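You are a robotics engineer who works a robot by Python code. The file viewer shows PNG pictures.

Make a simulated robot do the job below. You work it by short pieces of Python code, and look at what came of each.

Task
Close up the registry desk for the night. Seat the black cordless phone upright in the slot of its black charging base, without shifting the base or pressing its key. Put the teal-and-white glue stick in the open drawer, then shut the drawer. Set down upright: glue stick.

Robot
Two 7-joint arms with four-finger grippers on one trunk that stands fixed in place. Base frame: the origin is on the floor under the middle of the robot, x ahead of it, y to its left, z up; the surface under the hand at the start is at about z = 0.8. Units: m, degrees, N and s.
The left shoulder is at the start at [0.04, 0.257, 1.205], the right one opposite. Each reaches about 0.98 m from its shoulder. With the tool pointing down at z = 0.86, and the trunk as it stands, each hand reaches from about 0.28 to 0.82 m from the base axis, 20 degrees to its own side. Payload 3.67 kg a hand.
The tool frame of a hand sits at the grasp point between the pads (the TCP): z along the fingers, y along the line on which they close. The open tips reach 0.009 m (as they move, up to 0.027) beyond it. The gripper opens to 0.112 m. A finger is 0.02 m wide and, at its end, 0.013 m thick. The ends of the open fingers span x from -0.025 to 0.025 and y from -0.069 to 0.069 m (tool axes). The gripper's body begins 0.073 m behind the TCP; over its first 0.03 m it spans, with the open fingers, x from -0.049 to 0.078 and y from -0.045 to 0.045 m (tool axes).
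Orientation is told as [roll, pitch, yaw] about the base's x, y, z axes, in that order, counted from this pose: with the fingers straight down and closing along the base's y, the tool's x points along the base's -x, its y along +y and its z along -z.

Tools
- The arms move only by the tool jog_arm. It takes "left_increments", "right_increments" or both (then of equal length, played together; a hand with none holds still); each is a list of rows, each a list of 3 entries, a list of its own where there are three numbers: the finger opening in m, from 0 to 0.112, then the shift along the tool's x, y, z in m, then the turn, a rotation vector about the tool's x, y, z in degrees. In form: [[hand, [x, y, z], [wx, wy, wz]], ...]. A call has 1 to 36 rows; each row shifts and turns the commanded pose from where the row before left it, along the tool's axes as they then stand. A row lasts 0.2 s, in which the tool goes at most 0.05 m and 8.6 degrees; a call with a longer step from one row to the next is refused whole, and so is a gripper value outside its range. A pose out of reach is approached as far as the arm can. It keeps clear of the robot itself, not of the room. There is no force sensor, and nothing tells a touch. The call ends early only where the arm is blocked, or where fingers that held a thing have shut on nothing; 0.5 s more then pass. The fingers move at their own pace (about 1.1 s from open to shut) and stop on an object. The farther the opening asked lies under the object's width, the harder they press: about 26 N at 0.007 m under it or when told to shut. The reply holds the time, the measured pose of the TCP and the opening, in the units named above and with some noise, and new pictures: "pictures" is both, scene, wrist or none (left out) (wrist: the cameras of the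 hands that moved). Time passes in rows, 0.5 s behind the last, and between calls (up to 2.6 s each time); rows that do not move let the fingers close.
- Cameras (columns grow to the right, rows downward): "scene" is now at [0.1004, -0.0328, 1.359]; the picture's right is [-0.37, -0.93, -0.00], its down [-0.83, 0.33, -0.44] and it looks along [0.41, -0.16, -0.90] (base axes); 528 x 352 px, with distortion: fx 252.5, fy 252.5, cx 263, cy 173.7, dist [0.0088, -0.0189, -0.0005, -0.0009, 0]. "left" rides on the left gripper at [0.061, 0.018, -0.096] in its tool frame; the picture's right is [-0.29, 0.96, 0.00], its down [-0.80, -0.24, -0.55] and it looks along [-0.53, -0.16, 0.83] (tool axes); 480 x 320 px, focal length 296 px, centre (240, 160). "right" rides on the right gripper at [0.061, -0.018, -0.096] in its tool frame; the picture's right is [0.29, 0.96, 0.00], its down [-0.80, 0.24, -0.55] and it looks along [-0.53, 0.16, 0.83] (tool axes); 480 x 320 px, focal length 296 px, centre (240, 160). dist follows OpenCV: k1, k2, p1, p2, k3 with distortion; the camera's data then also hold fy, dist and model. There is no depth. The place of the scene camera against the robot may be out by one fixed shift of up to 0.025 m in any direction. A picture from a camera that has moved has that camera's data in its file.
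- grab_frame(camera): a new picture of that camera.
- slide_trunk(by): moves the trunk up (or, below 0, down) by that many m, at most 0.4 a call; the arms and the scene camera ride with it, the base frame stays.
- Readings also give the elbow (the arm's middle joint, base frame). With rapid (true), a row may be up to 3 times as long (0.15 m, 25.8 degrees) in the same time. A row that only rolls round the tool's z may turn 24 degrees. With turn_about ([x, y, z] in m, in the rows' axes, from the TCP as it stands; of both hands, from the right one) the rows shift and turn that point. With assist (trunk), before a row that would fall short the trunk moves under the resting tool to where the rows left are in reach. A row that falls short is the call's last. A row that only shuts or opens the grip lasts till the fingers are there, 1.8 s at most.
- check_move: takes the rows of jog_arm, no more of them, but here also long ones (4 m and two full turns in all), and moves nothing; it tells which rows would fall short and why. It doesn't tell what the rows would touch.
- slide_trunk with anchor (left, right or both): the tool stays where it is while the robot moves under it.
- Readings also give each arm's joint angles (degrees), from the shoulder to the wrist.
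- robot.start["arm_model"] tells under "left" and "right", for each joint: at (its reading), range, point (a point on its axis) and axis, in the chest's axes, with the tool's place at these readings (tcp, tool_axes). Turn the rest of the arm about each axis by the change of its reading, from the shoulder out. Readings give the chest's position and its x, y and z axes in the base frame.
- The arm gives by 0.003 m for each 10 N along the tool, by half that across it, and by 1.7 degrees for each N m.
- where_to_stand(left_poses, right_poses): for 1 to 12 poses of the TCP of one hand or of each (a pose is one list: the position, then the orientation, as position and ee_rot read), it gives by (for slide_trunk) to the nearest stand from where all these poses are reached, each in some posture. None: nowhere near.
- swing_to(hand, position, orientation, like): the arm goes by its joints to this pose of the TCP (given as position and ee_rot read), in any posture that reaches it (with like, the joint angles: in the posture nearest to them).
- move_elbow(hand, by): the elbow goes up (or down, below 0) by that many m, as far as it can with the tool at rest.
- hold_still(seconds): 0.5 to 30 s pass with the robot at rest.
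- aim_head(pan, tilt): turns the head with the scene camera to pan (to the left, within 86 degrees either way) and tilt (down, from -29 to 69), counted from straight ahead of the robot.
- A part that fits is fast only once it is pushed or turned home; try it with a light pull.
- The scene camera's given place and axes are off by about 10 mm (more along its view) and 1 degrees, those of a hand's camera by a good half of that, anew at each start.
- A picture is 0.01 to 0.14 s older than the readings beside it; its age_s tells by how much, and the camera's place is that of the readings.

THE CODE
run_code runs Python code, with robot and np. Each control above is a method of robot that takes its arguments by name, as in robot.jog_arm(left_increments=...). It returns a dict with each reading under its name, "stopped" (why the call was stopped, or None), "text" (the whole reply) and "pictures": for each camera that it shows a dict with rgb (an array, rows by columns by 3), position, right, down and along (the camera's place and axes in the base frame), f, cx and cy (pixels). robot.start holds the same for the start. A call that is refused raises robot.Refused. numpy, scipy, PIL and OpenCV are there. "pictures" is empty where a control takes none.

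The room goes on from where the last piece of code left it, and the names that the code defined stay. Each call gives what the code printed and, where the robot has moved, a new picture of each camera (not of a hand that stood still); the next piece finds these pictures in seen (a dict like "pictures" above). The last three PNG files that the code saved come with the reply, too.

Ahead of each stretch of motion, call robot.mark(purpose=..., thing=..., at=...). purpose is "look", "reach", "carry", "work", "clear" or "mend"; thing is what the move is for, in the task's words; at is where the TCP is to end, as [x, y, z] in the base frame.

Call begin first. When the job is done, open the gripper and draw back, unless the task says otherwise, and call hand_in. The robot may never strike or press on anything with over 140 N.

Request:
begin()

```text
The code runs in /workdir/runs/start0.
time: 0.0
left_position: [0.5037, -0.0595, 1.054]
left_ee_rot: [0.1, 0.1, 0.1]
left_width: 0.1121
left_joint angles: [78.8, 12.8, -68.1, 94.0, 79.6, -109.6, 77.3]
left_elbow: [0.3839, 0.3051, 1.1498]
right_position: [0.47, -0.5237, 1.044]
right_ee_rot: [0.0, 0.1, 0.1]
right_width: 0.112
right_joint angles: [-1.8, 97.3, 6.0, 106.1, 98.0, -91.8, 16.7]
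right_elbow: [0.0719, -0.6083, 1.2508]
trunk travel left (down, up): [-0.326, 0.187]
chest position: [0.0059, -0.0032, 1.2035]
chest axes: [[1.0, 0.0, -0.0042], [0.0, 1.0, 0.0023], [0.0042, -0.0023, 1.0]]
head pan, tilt: [-21.6, 63.5]
at 0 s; pictures: scene, right, left
```

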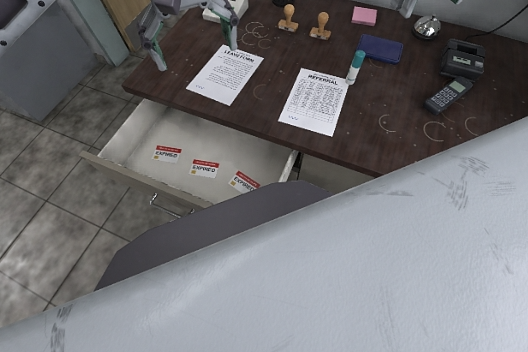

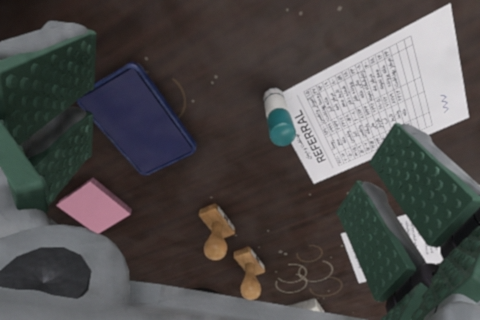

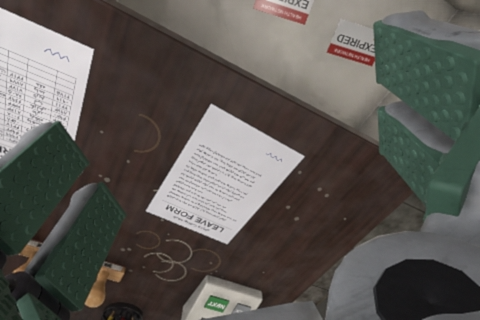

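```python
from PIL import Image
import cv2, json
s=robot.start
print(s.keys())
for k,v in s['pictures'].items():
    print(k,{a:(b if a!='rgb' else b.shape) for a,b in v.items()})
print(s['arm_model'])
def save(p,name,k=3,box=None):
    im=Image.fromarray(p['rgb'] if isinstance(p,dict) else p)
    if box: im=im.crop(box)
    im=im.resize((int(im.width*k),int(im.height*k)),Image.BICUBIC); im.save(name)
save(s['pictures']['scene'],'scene.png',3)
save(s['pictures']['scene'],'scene_z.png',8,(390,0,528,130))
```

```text
dict_keys(['stopped', 'text', 'time', 'left_position', 'left_ee_rot', 'left_width', 'left_joint angles', 'left_elbow', 'right_position', 'right_ee_rot', 'right_width', 'right_joint angles', 'right_elbow', 'trunk travel left (down, up)', 'chest position', 'chest axes', 'head pan, tilt', 'pictures', 'arm_model'])
scene {'position': array([ 0.1004, -0.0328,  1.359 ]), 'right': array([-3.683e-01, -9.297e-01, -6.000e-04]), 'down': array([-0.834 ,  0.3307, -0.4416]), 'along': array([ 0.4108, -0.1621, -0.8972]), 'f': 252.5, 'cx': 263.0, 'cy': 173.7, 'fy': 252.5, 'dist': array([ 0.0088, -0.0189, -0.0005, -0.0009,  0.    ]), 'model': 'radial', 'age_s': 0.032, 'rgb': (352, 528, 3)}
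right {'position': array([ 0.4093, -0.5416,  1.1413]), 'right': array([-0.2871,  0.9579,  0.0019]), 'down': array([0.7986, 0.2382, 0.5527]), 'along': array([ 0.529 ,  0.1602, -0.8333]), 'f': 296.3, 'cx': 240.0, 'cy': 160.0, 'age_s': 0.022, 'rgb': (320, 480, 3)}
left {'position': array([ 0.444 , -0.0421,  1.1494]), 'right': array([0.2861, 0.9582, 0.001 ]), 'down': array([ 0.7977, -0.2388,  0.5538]), 'along': array([ 0.5309, -0.1576, -0.8326]), 'f': 296.3, 'cx': 240.0, 'cy': 160.0, 'age_s': 0.022, 'rgb': (320, 480, 3)}
{'left': {'at': [78.78, 12.84, -68.14, 93.98, 79.64, -109.62, 77.28], 'range': [[-66.0, 170.0], [-23.0, 147.0], [-147.0, 147.0], [2.0, 144.0], [-164.0, 164.0], [-115.0, 115.0], [-172.0, 172.0]], 'point': [[0.035, 0.1839, 0.0006], [0.035, 0.2593, 0.0005], [0.1359, 0.2827, -0.0192], [0.3802, 0.308, -0.0544], [0.4381, 0.1958, -0.0161], [0.4941, -0.0534, 0.0764], [0.4945, -0.0536, 0.0214]], 'axis': [[0.0, -1.0, 0.0023], [0.1905, 0.0023, 0.9817], [-0.9571, -0.2217, 0.1863], [-0.0957, -0.3652, -0.926], [-0.2062, 0.9174, -0.3404], [-0.9751, -0.2215, -0.0062], [-0.0071, 0.0035, 1.0]], 'slides': [False, False, False, False, False, False, False], 'tcp': [0.4957, -0.0542, -0.1451], 'tool_axes': [[-1.0, -0.0013, -0.0071], [-0.0013, 1.0, -0.0035], [0.0071, -0.0035, -1.0]]}, 'right': {'at': [-1.8, 97.28, 6.0, 106.1, 98.01, -91.81, 16.71], 'range': [[-66.0, 170.0], [-23.0, 147.0], [-147.0, 147.0], [2.0, 144.0], [-164.0, 164.0], [-115.0, 115.0], [-172.0, 172.0]], 'point': [[0.035, -0.1783, 0.0015], [0.035, -0.2538, 0.0017], [0.0353, -0.3583, 0.0152], [0.0684, -0.6019, 0.0494], [0.1998, -0.5958, 0.0589], [0.4598, -0.5175, 0.0692], [0.4602, -0.5177, 0.0142]], 'axis': [[0.0, -1.0, 0.0023], [-0.9996, 0.0001, 0.0273], [0.0034, -0.9917, 0.1289], [-0.0775, 0.1282, 0.9887], [0.9569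, 0.2879, 0.0377], [0.2879, -0.9576, 0.0058], [0.0075, -0.0038, -1.0]], 'slides': [False, False, False, False, False, False, False], 'tcp': [0.4615, -0.5184, -0.1523], 'tool_axes': [[-1.0, -0.0004, -0.0075], [-0.0004, 1.0, -0.0038], [0.0075, -0.0038, -1.0]]}}
at 0 s; pictures: scene.png, scene_z.png
```

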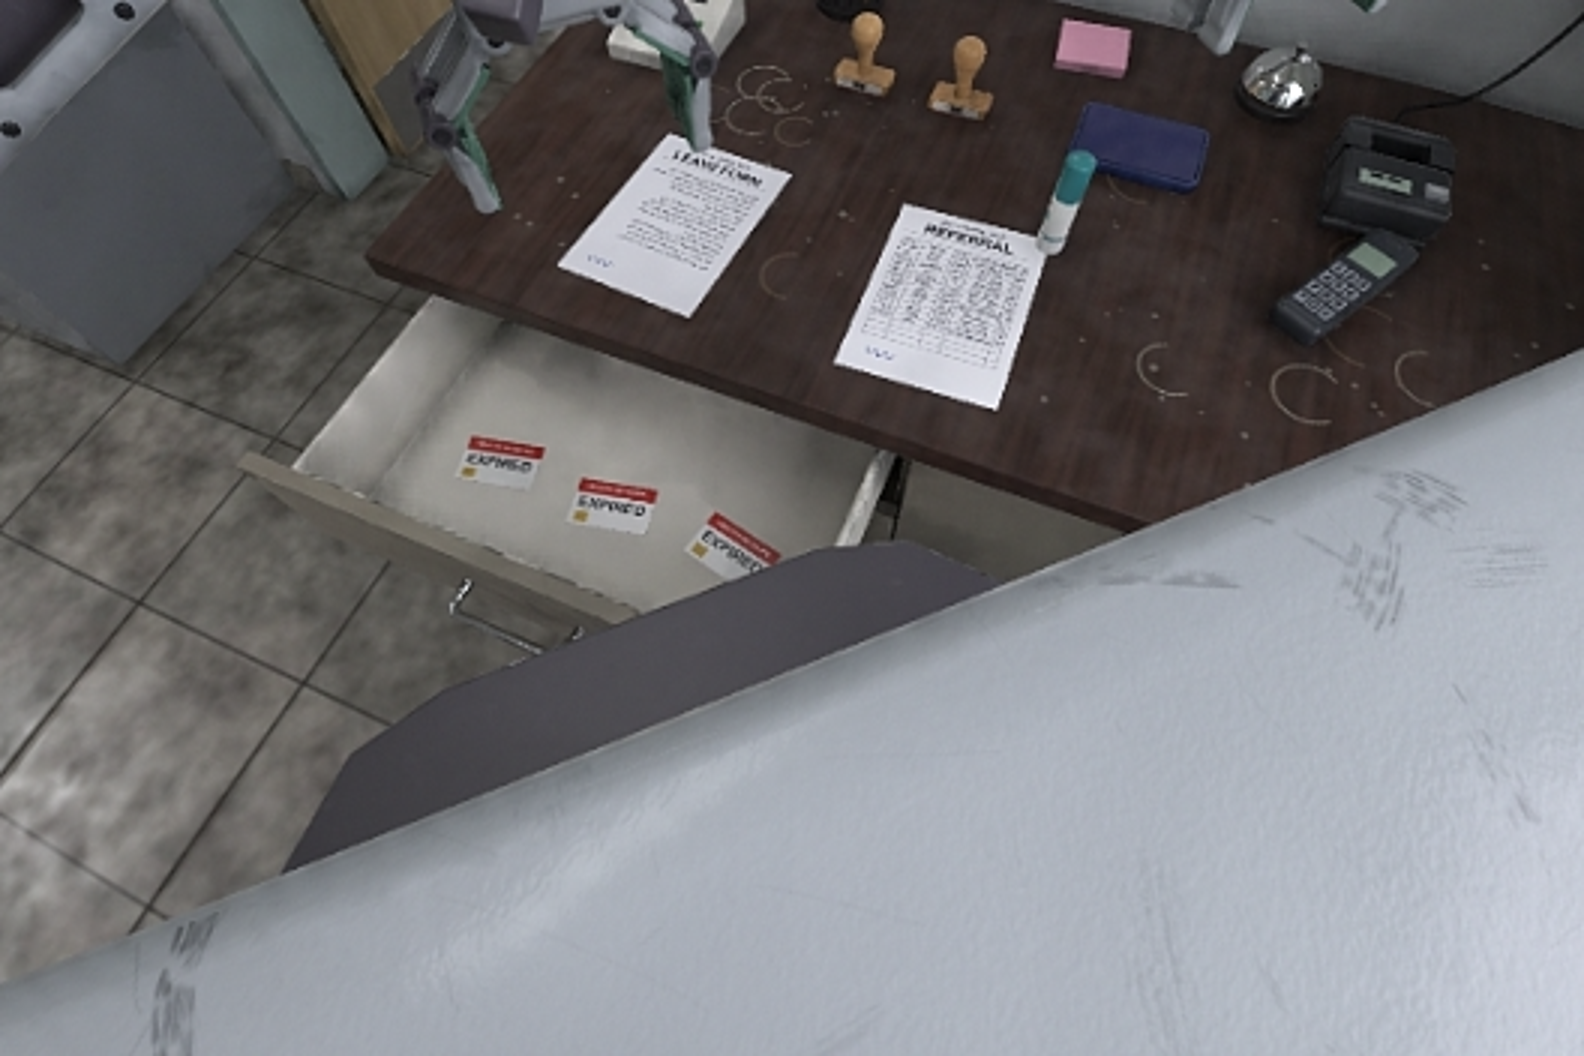

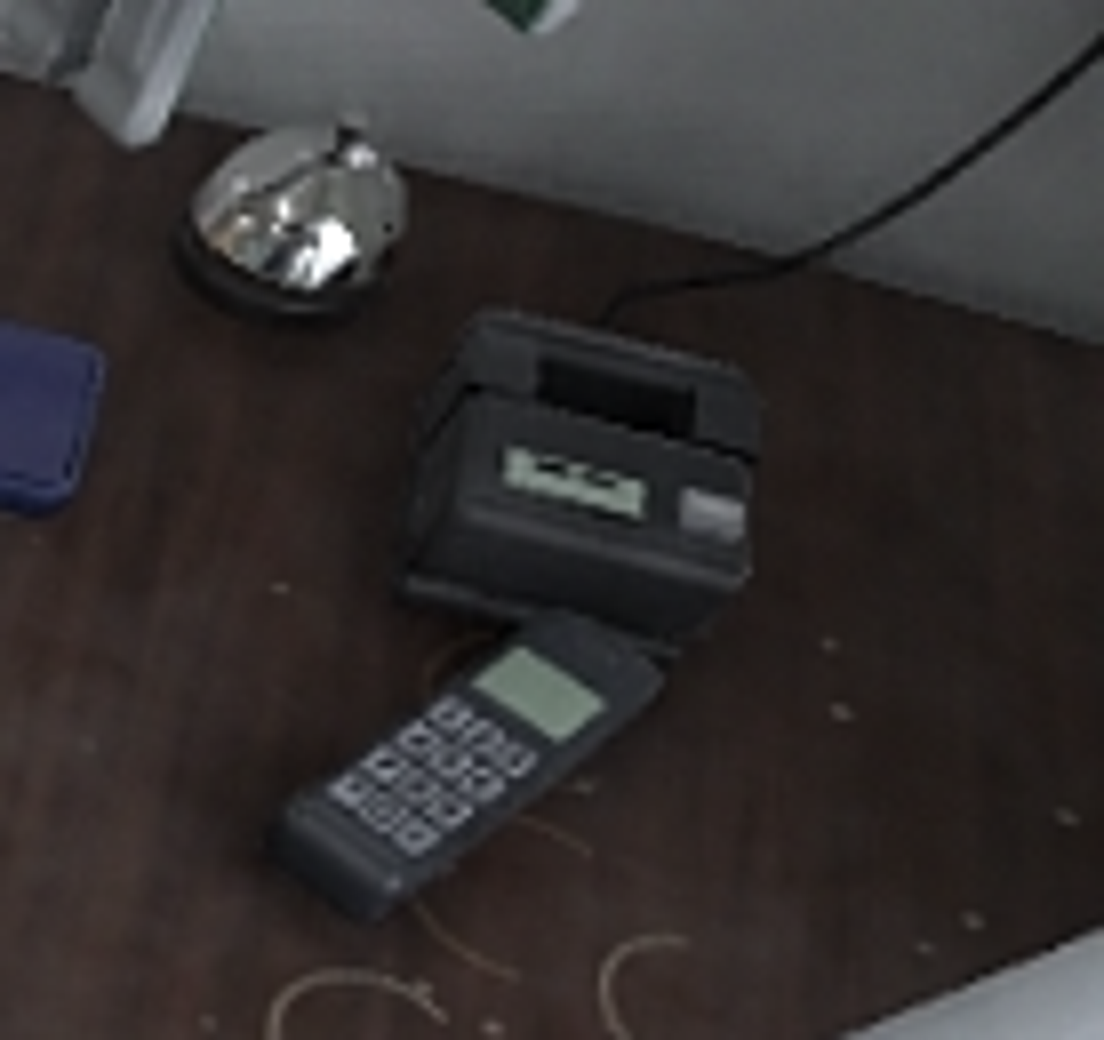

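```python
from scipy.spatial.transform import Rotation as Rot
def ray(p,u,v):
    f=p['f'];fy=p.get('fy',f)
    if 'dist' in p:
        K=np.array([[f,0,p['cx']],[0,fy,p['cy']],[0,0,1.]])
        x,y=cv2.undistortPoints(np.array([[[u,v]]],float),K,np.array(p['dist'],float))[0,0]
    else: x,y=(u-p['cx'])/f,(v-p['cy'])/fy
    d=np.array(p['along'])+x*np.array(p['right'])+y*np.array(p['down'])
    return np.array(p['position']),d/np.linalg.norm(d)
def hit(p,u,v,z):
    o,d=ray(p,u,v); return o+d*(z-o[2])/d[2]
def proj(p,X):
    X=np.atleast_2d(X)-np.array(p['position'])
    c=np.stack([X@p['right'],X@p['down'],X@p['along']],1)
    f=p['f'];fy=p.get('fy',f)
    if 'dist' in p:
        K=np.array([[f,0,p['cx']],[0,fy,p['cy']],[0,0,1.]])
        return cv2.projectPoints(c,np.zeros(3),np.zeros(3),K,np.array(p['dist'],float))[0][:,0]
    return np.stack([p['cx']+f*c[:,0]/c[:,2],p['cy']+fy*c[:,1]/c[:,2]],1)
def tri(*obs):
    A=np.zeros((3,3));b=np.zeros(3);rs=[]
    for p,u,v in obs:
        o,d=ray(p,u,v);M=np.eye(3)-np.outer(d,d);A+=M;b+=M@o;rs.append((M,o))
    X=np.linalg.solve(A,b)
    return X.round(4),[round(float(np.linalg.norm(M@(X-o))),4) for M,o in rs]
np.set_printoptions(precision=4,suppress=True)
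S0,R0,L0=[s['pictures'][k] for k in('scene','right','left')]
save(R0,'r.png',3);save(L0,'l.png',3)
print('referral TL',tri((S0,301.5,68),(R0,313.5,183)))
print('referral BL',tri((S0,278,120.3),(R0,469,117),(L0,93,48)))
print('referral BR',tri((S0,332,136),(R0,451,3.5)))
print('leave BL',tri((S0,186,88),(L0,304,155)))
print('leave BR',tri((S0,230,105.3),(L0,212,104)))
print('leave TR',tri((S0,263.7,58),(L0,146,210)))
print('glue top',tri((S0,360,53),(R0,283,134)))
for n,(u,v) in dict(phb=(431,109),pht=(464,80),base=(461,52),glue=(350,82),dl=(122,86),dr=(380,174)).items(): print(n,hit(S0,u,v,.8))
```

```text
referral TL (array([ 0.6283, -0.3681,  0.8172]), [0.0049, 0.0049])
referral BL (array([ 0.4782, -0.2244,  0.8106]), [0.007, 0.0024, 0.0077])
referral BR (array([ 0.382 , -0.3355,  0.8187]), [0.0008, 0.0008])
leave BL (array([ 0.65  , -0.025 ,  0.8494]), [0.0019, 0.0019])
leave BR (array([ 0.5658, -0.1167,  0.8285]), [0.005, 0.005])
leave TR (array([ 0.7045, -0.2713,  0.8218]), [0.0063, 0.0063])
glue top (array([ 0.5221, -0.4678,  0.917 ]), [0.0063, 0.0063])
phb [ 0.3705 -0.6505  0.8   ]
pht [ 0.4257 -0.8186  0.8   ]
base [ 0.5291 -0.8979  0.8   ]
glue [ 0.5451 -0.4896  0.8   ]
dl [0.7805 0.1485 0.8   ]
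dr [ 0.2492 -0.4016  0.8   ]
at 0 s; pictures: r.png, l.png
```

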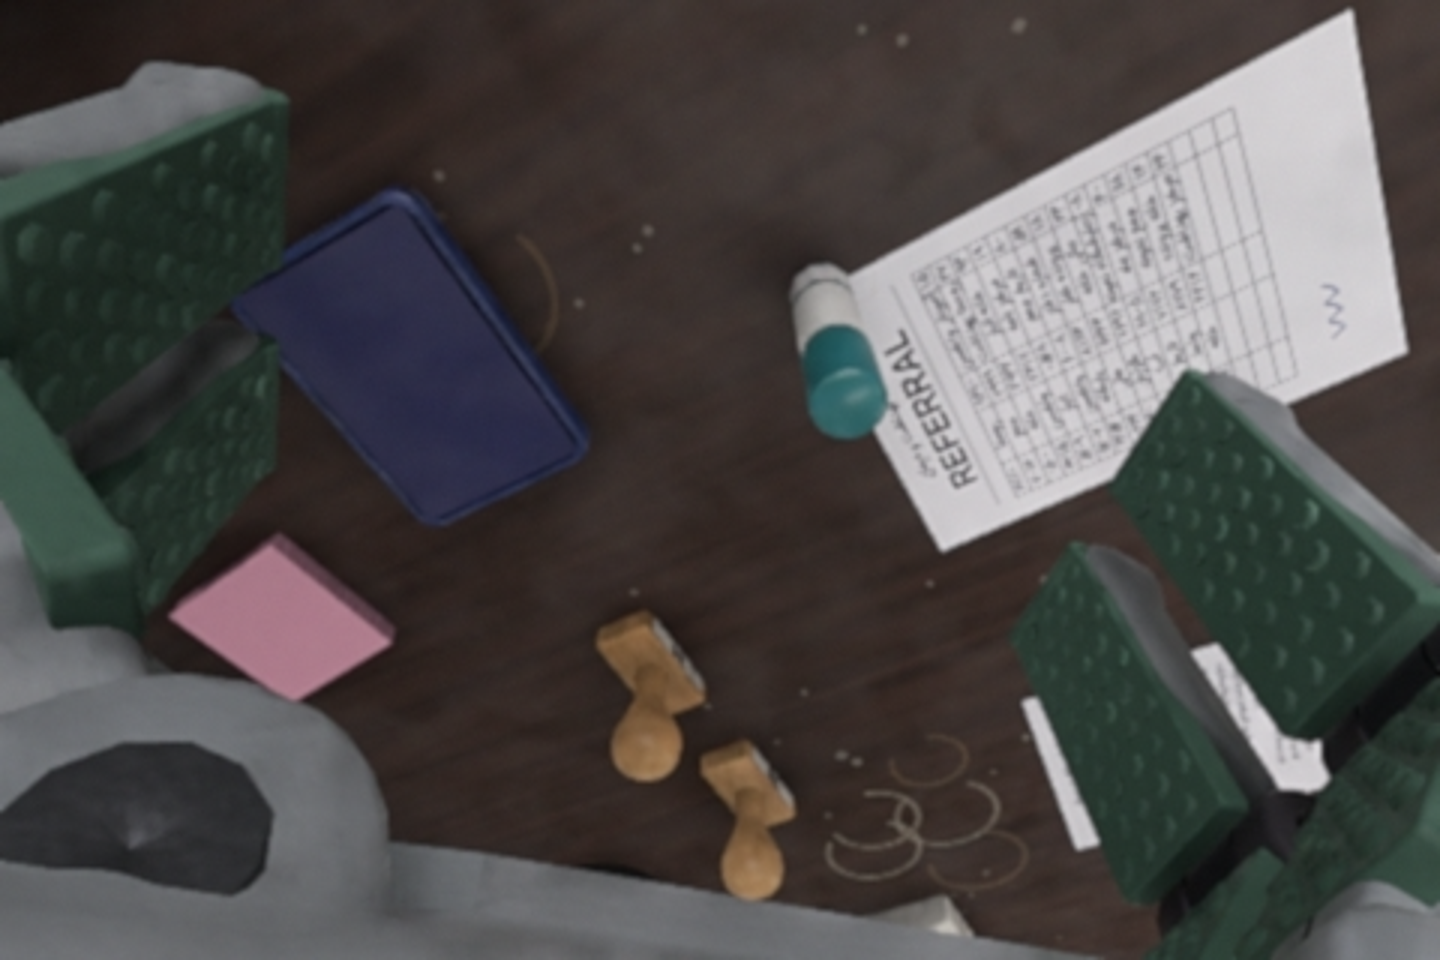

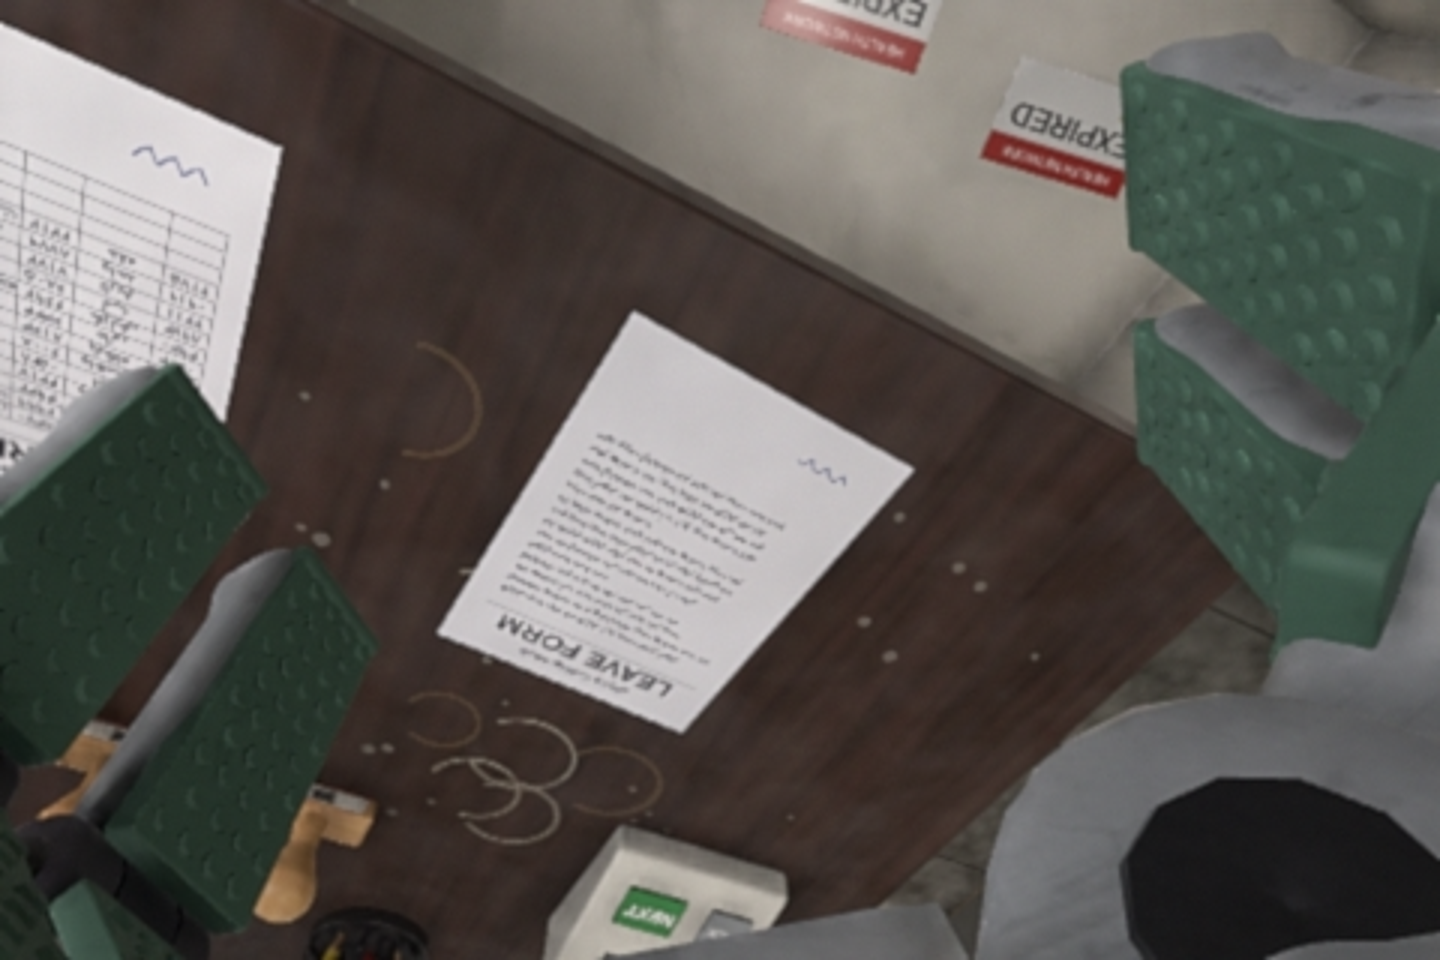

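```python
robot.mark(purpose="look",thing="black cordless phone and charging base",at=[0.47,-0.5237,1.044])
r=robot.aim_head(pan=-58,tilt=36)
print(r['text'])
S1=r['pictures']['scene']
print({a:b for a,b in S1.items() if a!='rgb'})
save(S1,'scene.png',3)
```

```text
time: 1.4
left_position: [0.5038, -0.0596, 1.054]
left_ee_rot: [0.1, 0.1, 0.1]
left_width: 0.1121
left_joint angles: [78.8, 12.8, -68.1, 93.9, 79.7, -109.7, 77.2]
left_elbow: [0.3839, 0.3051, 1.1498]
right_position: [0.4699, -0.5233, 1.0441]
right_ee_rot: [0.1, 0.2, 0.1]
right_width: 0.112
right_joint angles: [-1.9, 97.4, 6.1, 106.1, 98.2, -91.8, 16.7]
right_elbow: [0.0726, -0.6057, 1.2539]
trunk travel left (down, up): [-0.326, 0.187]
chest position: [0.0059, -0.0032, 1.2035]
chest axes: [[1.0, 0.0, -0.0042], [0.0, 1.0, 0.0023], [0.0042, -0.0023, 1.0]]
head pan, tilt: [-58.0, 36.0]
{'position': array([ 0.0894, -0.105 ,  1.4079]), 'right': array([-0.848 , -0.53  ,  0.0023]), 'down': array([-0.3153,  0.5009, -0.806 ]), 'along': array([ 0.426 , -0.6843, -0.5919]), 'f': 252.5, 'cx': 263.0, 'cy': 173.7, 'fy': 252.5, 'dist': array([ 0.0088, -0.0189, -0.0005, -0.0009,  0.    ]), 'model': 'radial', 'age_s': 0.049}
at 1 s; pictures: scene, scene.png
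```

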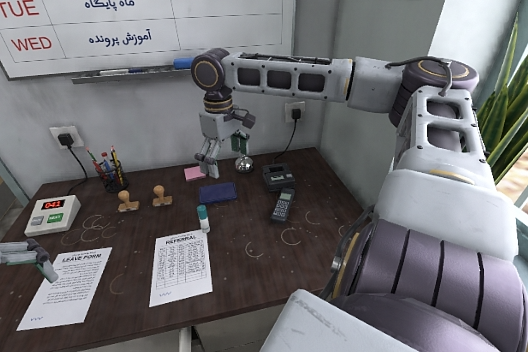

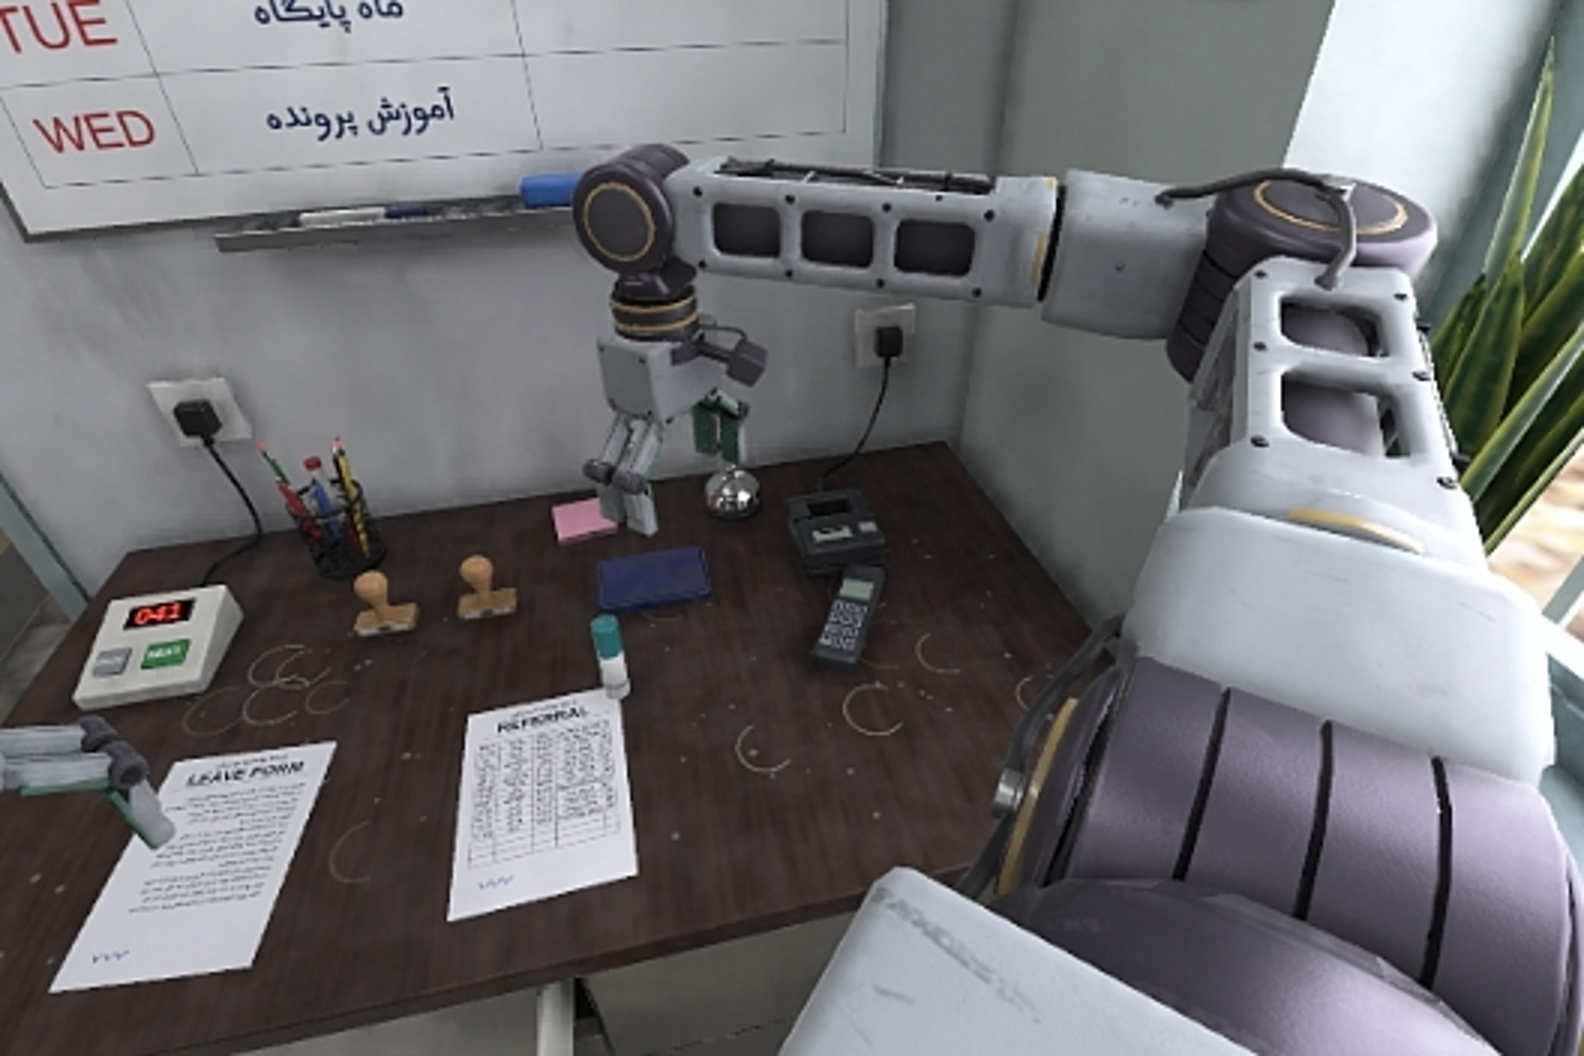

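```python
def avg(cam,n=6):
    ps=[robot.grab_frame(camera=cam)['pictures'][cam] for i in range(n)]
    p=dict(ps[0]); 
    p['rgbf']=np.mean([q['rgb'].astype(float) for q in ps],0); p['rgb']=p['rgbf'].round().astype(np.uint8)
    for k in('position','right','down','along'): p[k]=np.mean([q[k] for q in ps],0)
    return p
from PIL import ImageDraw
def zoom(p,name,box,k=8,gamma=0.7,grid=10,pts=None,lines=None):
    a=p.get('rgbf',p['rgb']).astype(float)
    a=(255*(a/255)**gamma).clip(0,255).astype(np.uint8)
    im=Image.fromarray(a).crop(box); im=im.resize((int(im.width*k),int(im.height*k)),Image.BICUBIC)
    d=ImageDraw.Draw(im)
    T=lambda u,v:((u-box[0]+.5)*k,(v-box[1]+.5)*k)
    if grid:
        for u in range(-(-box[0]//grid)*grid,box[2],grid):
            x=T(u,0)[0]; d.line([(x,0),(x,8)],fill='yellow'); d.text((x+2,8),str(u),fill='yellow')
            for v in range(-(-box[1]//grid)*grid,box[3],grid):
                x,y=T(u,v); d.point((x,y),fill='yellow'); d.point((x+1,y),fill='yellow')
        for v in range(-(-box[1]//grid)*grid,box[3],grid):
            y=T(0,v)[1]; d.line([(0,y),(8,y)],fill='yellow'); d.text((10,y-5),str(v),fill='yellow')
    if pts is not None:
        for u,v in proj(p,np.array(pts)):
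            x,y=T(u,v); d.ellipse([x-3,y-3,x+3,y+3],outline='red')
    if lines is not None:
        for ln in lines:
            d.line([T(u,v) for u,v in proj(p,np.array(ln))],fill='red')
    im.save(name)
S1=avg('scene')
zoom(S1,'a.png',(245,150,315,230),14)
zoom(S0,'b.png',(415,25,500,125),12)
zoom(S1,'c.png',(0,190,230,340),6,gamma=1)
```

```text
at 1 s; pictures: a.png, b.png, c.png
```

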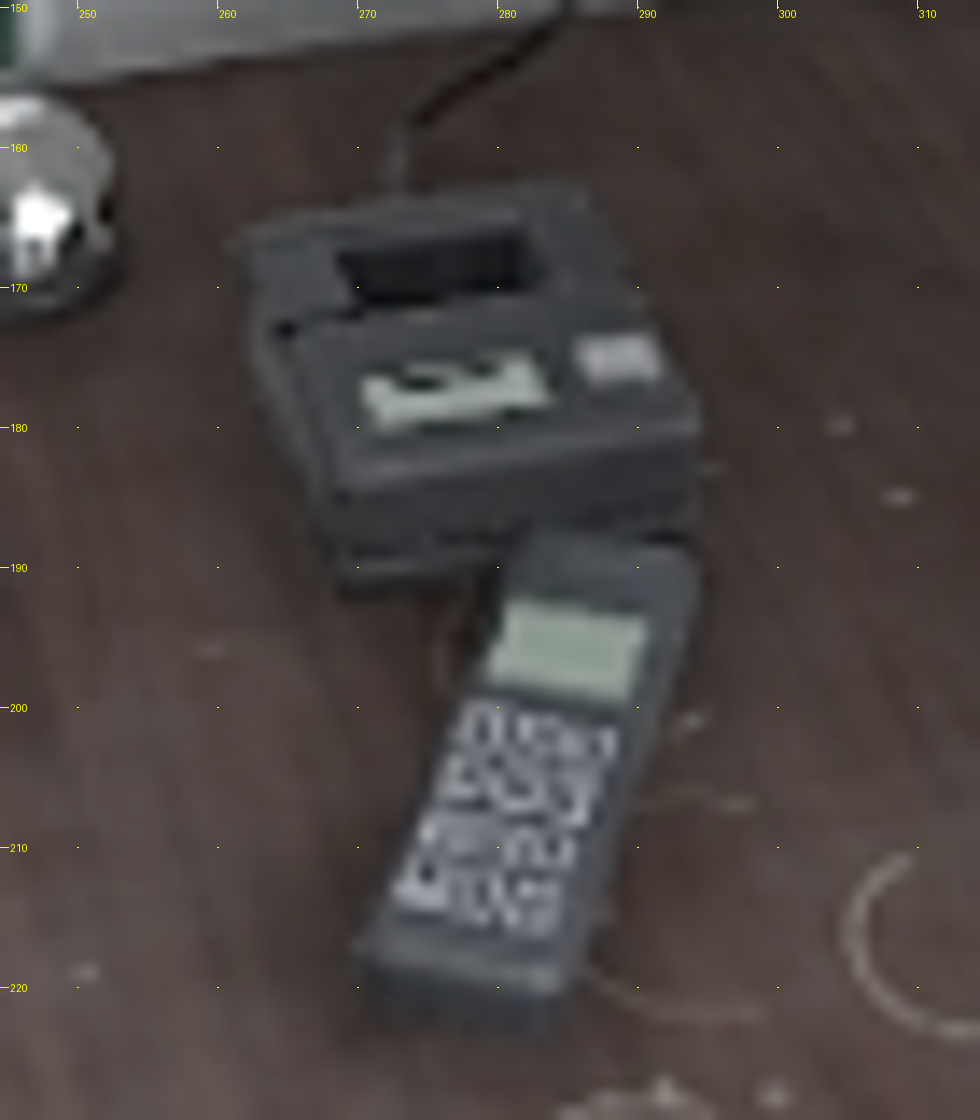

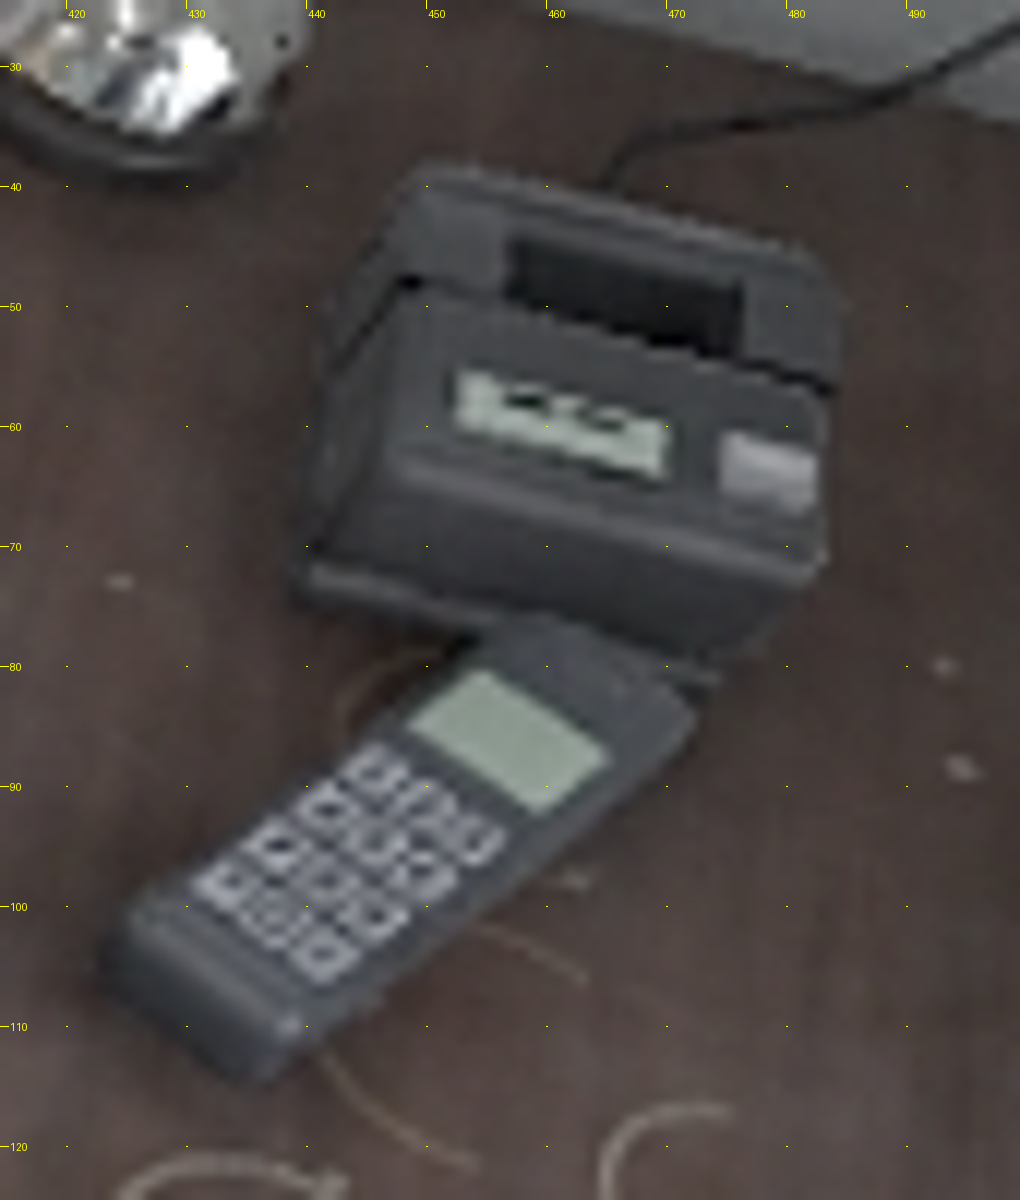

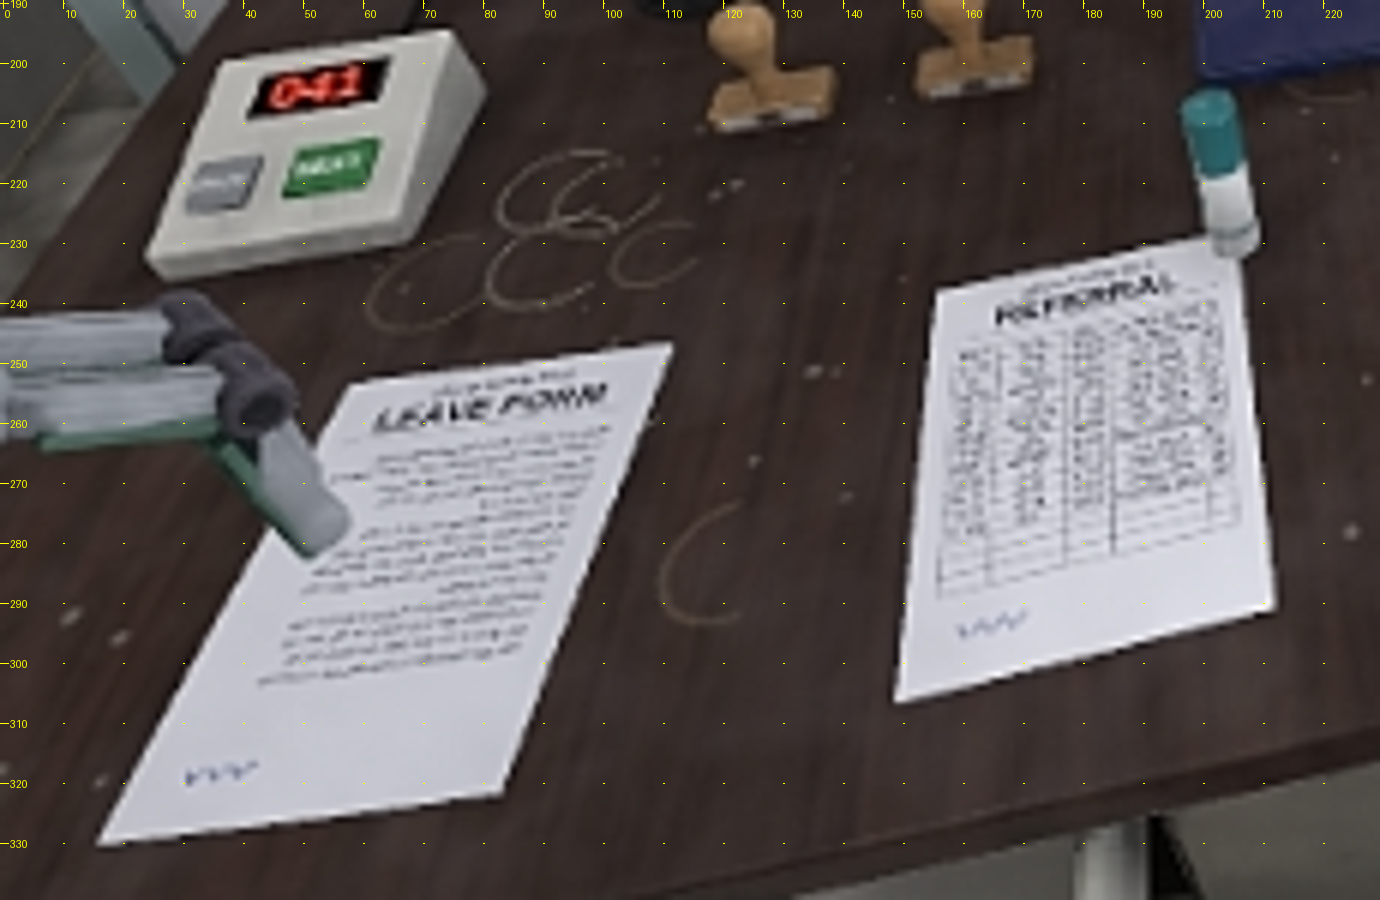

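```python
from scipy.optimize import least_squares
P={'S0':(S0,'scene'),'S1':(S1,'scene'),'R0':(R0,'right'),'L0':(L0,'left')}
def c3(x,y): return ((x)/3-.5,(y)/3-.5)
OBS={'S1':{'rTL':(155.4,237.9),'rBL':(148.4,306.7),'rBR':(212.3,290.8),'lTL':(57.8,253.3),'lTR':(111.9,246.3),'lBR':(83.2,321.8),'lBL':(15.3,330.6),'d1':(135,251.3),'d2':(125,266.2),'d3':(11.2,292.2),'d4':(19.4,295.5),'d5':(16,319.6),'d6':(227.3,252.6)},
'S0':{'rTL':c3(904,204),'rBL':c3(835,362),'rBR':c3(997,409),'lTL':c3(670,133),'lTR':c3(792,174),'lBR':c3(690,317),'lBL':c3(558,265),'d1':c3(843,215)},
'R0':{'rTL':c3(943,552),'rBL':c3(1409,351),'rBR':c3(1352,8),'lTR':c3(1021,700),'lTL':c3(1077,850)},
'L0':{'rBL':c3(282,147),'lBR':c3(634,310),'lBL':c3(914,468),'lTL':c3(683,733),'lTR':c3(438,633),'d1':c3(321,539),'d2':c3(385,484),'d3':c3(890,657),'d4':c3(864,622),'d5':c3(899,517)}}
FLAT=set(k for o in OBS.values() for k in o)
def corr(p,e,sh=np.zeros(3)):
    q=dict(p); M=np.stack([p['right'],p['down'],p['along']],1)
    U,_,Vt=np.linalg.svd(M);M=U@Vt
    q['position']=p['position']+M@e[:3]+sh
    M2=M@Rot.from_rotvec(e[3:]).as_matrix()
    q['right'],q['down'],q['along']=M2.T
    return q
def BA(verbose=True):
    global E,SH,ZD,PT,C
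    names=sorted({k for o in OBS.values() for k in o if sum(k in oo for oo in OBS.values())>=2})
    x0=[np.zeros(21),[0.81]]
    for n in names:
        ob=[(P[k][0],*o[n]) for k,o in OBS.items() if n in o]
        x0.append(hit(*ob[-1],0.81) if n in FLAT else tri(*ob)[0])
    x0=np.concatenate(x0)
    def un(x):
        E={'scene':x[:6],'right':x[6:12],'left':x[12:18]};SH=x[18:21]
        C={k:corr(p,E[c],SH if c=='scene' else np.zeros(3)) for k,(p,c) in P.items()}
        return E,SH,x[21],dict(zip(names,x[22:].reshape(-1,3))),C
    def res(x):
        E,SH,ZD,PT,C=un(x);r=[]
        r+=list(E['scene']/[.006,.006,.01,.012,.012,.012])+list(SH/.012)
        for c in('right','left'): r+=list(E[c]/[.0035,.0035,.005,.007,.007,.007])
        for n in names:
            if n in FLAT: r.append((PT[n][2]-ZD)/.0004)
        for k,o in OBS.items():
            ns=[n for n in o if n in PT]
            if ns: r+=list(((proj(C[k],np.array([PT[n] for n in ns]))-np.array([o[n] for n in ns]))/(.5 if P[k][1]=='scene' else .8)).ravel())
        return np.array(r)
    so=least_squares(res,x0,loss='soft_l1',f_scale=2.)
    E,SH,ZD,PT,C=un(so.x)
    cov=np.linalg.inv(so.jac.T@so.jac)
    print('cost',so.cost,'ZD',ZD,'+-',cov[21,21]**.5);print(E,SH)
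    for k,o in OBS.items():
        print(k,{n:round(float(np.linalg.norm(proj(C[k],PT[n])[0]-o[n])),1) for n in o if n in PT})
    if verbose: print(PT)
BA()
D=lambda a,b:np.linalg.norm(PT[a]-PT[b])
print(D('rTL','rBL'),D('rBL','rBR'),D('lTL','lBL'),D('lBL','lBR'))
```

```text
cost 8.1766452150122 ZD 0.8065989728329742 +- 0.005458516957625371
{'scene': array([-0.0064,  0.0025,  0.0201,  0.0021, -0.0129,  0.0145]), 'right': array([ 0.0018,  0.0002, -0.002 , -0.    ,  0.005 , -0.0012]), 'left': array([-0.0006,  0.0012,  0.0049, -0.0017,  0.0014,  0.0071])} [-0.0135 -0.0045  0.0028]
S1 {'rTL': 0.2, 'rBL': 0.2, 'rBR': 0.3, 'lTL': 0.2, 'lTR': 0.1, 'lBR': 0.3, 'lBL': 0.1, 'd1': 0.1, 'd2': 0.1, 'd3': 0.0, 'd4': 0.1, 'd5': 0.2}
S0 {'rTL': 0.1, 'rBL': 0.3, 'rBR': 0.2, 'lTL': 0.1, 'lTR': 0.3, 'lBR': 0.2, 'lBL': 0.2, 'd1': 0.3}
R0 {'rTL': 0.3, 'rBL': 0.1, 'rBR': 0.0, 'lTR': 0.6, 'lTL': 0.3}
L0 {'rBL': 0.1, 'lBR': 0.3, 'lBL': 0.1, 'lTL': 0.3, 'lTR': 0.1, 'd1': 0.5, 'd2': 0.2, 'd3': 0.1, 'd4': 0.2, 'd5': 0.3}
{'d1': array([ 0.6393, -0.2994,  0.8066]), 'd2': array([ 0.6204, -0.2553,  0.8066]), 'd3': array([ 0.7979, -0.0551,  0.8066]), 'd4': array([ 0.7696, -0.0633,  0.8066]), 'd5': array([ 0.7091, -0.0333,  0.8066]), 'lBL': array([ 0.6836, -0.0217,  0.8066]), 'lBR': array([ 0.5739, -0.1176,  0.8066]), 'lTL': array([ 0.8219, -0.1788,  0.8066]), 'lTR': array([ 0.7116, -0.275 ,  0.8066]), 'rBL': array([ 0.4765, -0.2186,  0.8066]), 'rBR': array([ 0.3768, -0.3257,  0.8066]), 'rTL': array([ 0.6289, -0.3603,  0.8066])}
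0.20809905311575555 0.14638017572036194 0.20923751994914708 0.14567628487598006
at 1 s; pictures: none, as the robot has not moved
```

```python
cS0,cS1,cR0,cL0=[C[k] for k in('S0','S1','R0','L0')]
for n,a,b in [('scrTL',(454.5,80.2),(280.8,192.2)),('scrTR',(465.3,87.5),(290.8,193.6)),('scrBR',(459.3,92.4),(289.3,199.4)),('scrBL',(448.5,84.7),(279,197.8)),('phBR',(438.8,110.5),(284.5,219.8)),('phBL',(424.5,100.5),(270,217.3)),('phTR',(473,84),(294.6,189)),('phTL',(458,74.5),(281.3,187)),
 ('slotBL',(456.7,44.2),(268.3,167.7)),('slotBR',(476.5,48.8),(282,165.9)),('baseFL',(447,63),(268.5,183.5)),('baseFR',(483,72),(294.5,179.5)),('baseBL',(449,38),(261,166.3)),('baseBR',(483,46),(286,162.5)),('footL',(438.5,75),(268.5,192.3))]:
    print(n,tri((cS0,*a),(cS1,*b)),[hit(cS1,*b,z) for z in(.806,.83,.855)])
print('desk corners',[hit(cS1,*c3(*q),ZD) for q in[(946,441),(128,552),(1085,625)]],[hit(cS0,*c3(*q),ZD) for q in[(366,255),(1150,520)]])
print('glue top',tri((cS0,*c3(1081,160)),(cS1,200.8,207.3),(cR0,*c3(848,403))))
print('tray',[ray(cS1,*c3(*q)) for q in [(215,245),(575,222)]])
zoom(S0,'a.png',(70,70,330,240),5.5,gamma=.8)
zoom(S0,'b.png',(330,40,380,95),16,gamma=.8)
```

```text
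scrTL (array([ 0.3946, -0.7031,  0.8364]), [0.0009, 0.0009]) [array([ 0.4122, -0.735 ,  0.806 ]), array([ 0.3991, -0.7099,  0.83  ]), array([ 0.3854, -0.6839,  0.855 ])]
scrTR (array([ 0.367 , -0.7243,  0.8269]), [0.0006, 0.0006]) [array([ 0.3779, -0.7466,  0.806 ]), array([ 0.3662, -0.7211,  0.83  ]), array([ 0.3539, -0.6945,  0.855 ])]
scrBR (array([ 0.3562, -0.6905,  0.8316]), [0.0, 0.0]) [array([ 0.3683, -0.7164,  0.806 ]), array([ 0.357 , -0.6921,  0.83  ]), array([ 0.3452, -0.6668,  0.855 ])]
scrBL (array([ 0.3837, -0.6697,  0.8417]), [0.0002, 0.0002]) [array([ 0.403 , -0.7053,  0.806 ]), array([ 0.3902, -0.6814,  0.83  ]), array([ 0.377 , -0.6566,  0.855 ])]
phBR (array([ 0.33 , -0.607,  0.825]), [0.0008, 0.0008]) [array([ 0.3372, -0.6231,  0.806 ]), array([ 0.3271, -0.6026,  0.83  ]), array([ 0.3166, -0.5812,  0.855 ])]
phBL (array([ 0.369 , -0.5873,  0.8317]), [0.0002, 0.0002]) [array([ 0.382 , -0.6086,  0.806 ]), array([ 0.3701, -0.5887,  0.83  ]), array([ 0.3577, -0.568 ,  0.855 ])]
phTR (array([ 0.3691, -0.7558,  0.8248]), [0.0004, 0.0004]) [array([ 0.3777, -0.7766,  0.806 ]), array([ 0.366 , -0.7499,  0.83  ]), array([ 0.3538, -0.722 ,  0.855 ])]
phTL (array([ 0.4118, -0.7372,  0.8286]), [0.0002, 0.0002]) [array([ 0.4249, -0.7618,  0.806 ]), array([ 0.4112, -0.7357,  0.83  ]), array([ 0.397 , -0.7085,  0.855 ])]
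slotBL (array([ 0.4978, -0.7911,  0.8489]), [0.0006, 0.0006]) [array([ 0.5306, -0.8441,  0.806 ]), array([ 0.5127, -0.8146,  0.83  ]), array([ 0.494 , -0.7839,  0.855 ])]
slotBR (array([ 0.4537, -0.8173,  0.8575]), [0.0001, 0.0001]) [array([ 0.4887, -0.8841,  0.806 ]), array([ 0.4725, -0.853 ,  0.83  ]), array([ 0.4556, -0.8206,  0.855 ])]
baseFL (array([ 0.439 , -0.6964,  0.8604]), [0.0013, 0.0013]) [array([ 0.4762, -0.7554,  0.806 ]), array([ 0.4604, -0.7295,  0.83  ]), array([ 0.4441, -0.7026,  0.855 ])]
baseFR (array([ 0.374 , -0.7616,  0.861 ]), [0.0002, 0.0002]) [array([ 0.4034, -0.8276,  0.806 ]), array([ 0.3907, -0.7988,  0.83  ]), array([ 0.3774, -0.7688,  0.855 ])]
baseBL (array([ 0.5171, -0.7699,  0.8613]), [0.0004, 0.0004]) [array([ 0.5618, -0.8373,  0.806 ]), array([ 0.5426, -0.8081,  0.83  ]), array([ 0.5226, -0.7777,  0.855 ])]
baseBR (array([ 0.4601, -0.858 ,  0.8486]), [0.0021, 0.0021]) [array([ 0.4864, -0.9149,  0.806 ]), array([ 0.4703, -0.8826,  0.83  ]), array([ 0.4535, -0.8489,  0.855 ])]
footL (array([ 0.4394, -0.6979,  0.8192]), [0.0021, 0.0021]) [array([ 0.4498, -0.7118,  0.806 ]), array([ 0.4352, -0.6877,  0.83  ]), array([ 0.4199, -0.6625,  0.855 ])]
desk corners [array([ 0.4342, -1.0994,  0.8066]), array([ 1.2247, -0.3059,  0.8066]), array([ 0.1454, -0.8012,  0.8066])] [array([0.7706, 0.1472, 0.8066]), array([ 0.239 , -0.385 ,  0.8066])]
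glue top (array([ 0.523 , -0.4627,  0.9003]), [0.0006, 0.0002, 0.0006])
tray [(array([ 0.0891, -0.1185,  1.3968]), array([ 0.9111, -0.3517, -0.2149])), (array([ 0.0891, -0.1185,  1.3968]), array([ 0.717 , -0.6549, -0.2389]))]
at 1 s; pictures: a.png, b.png
```

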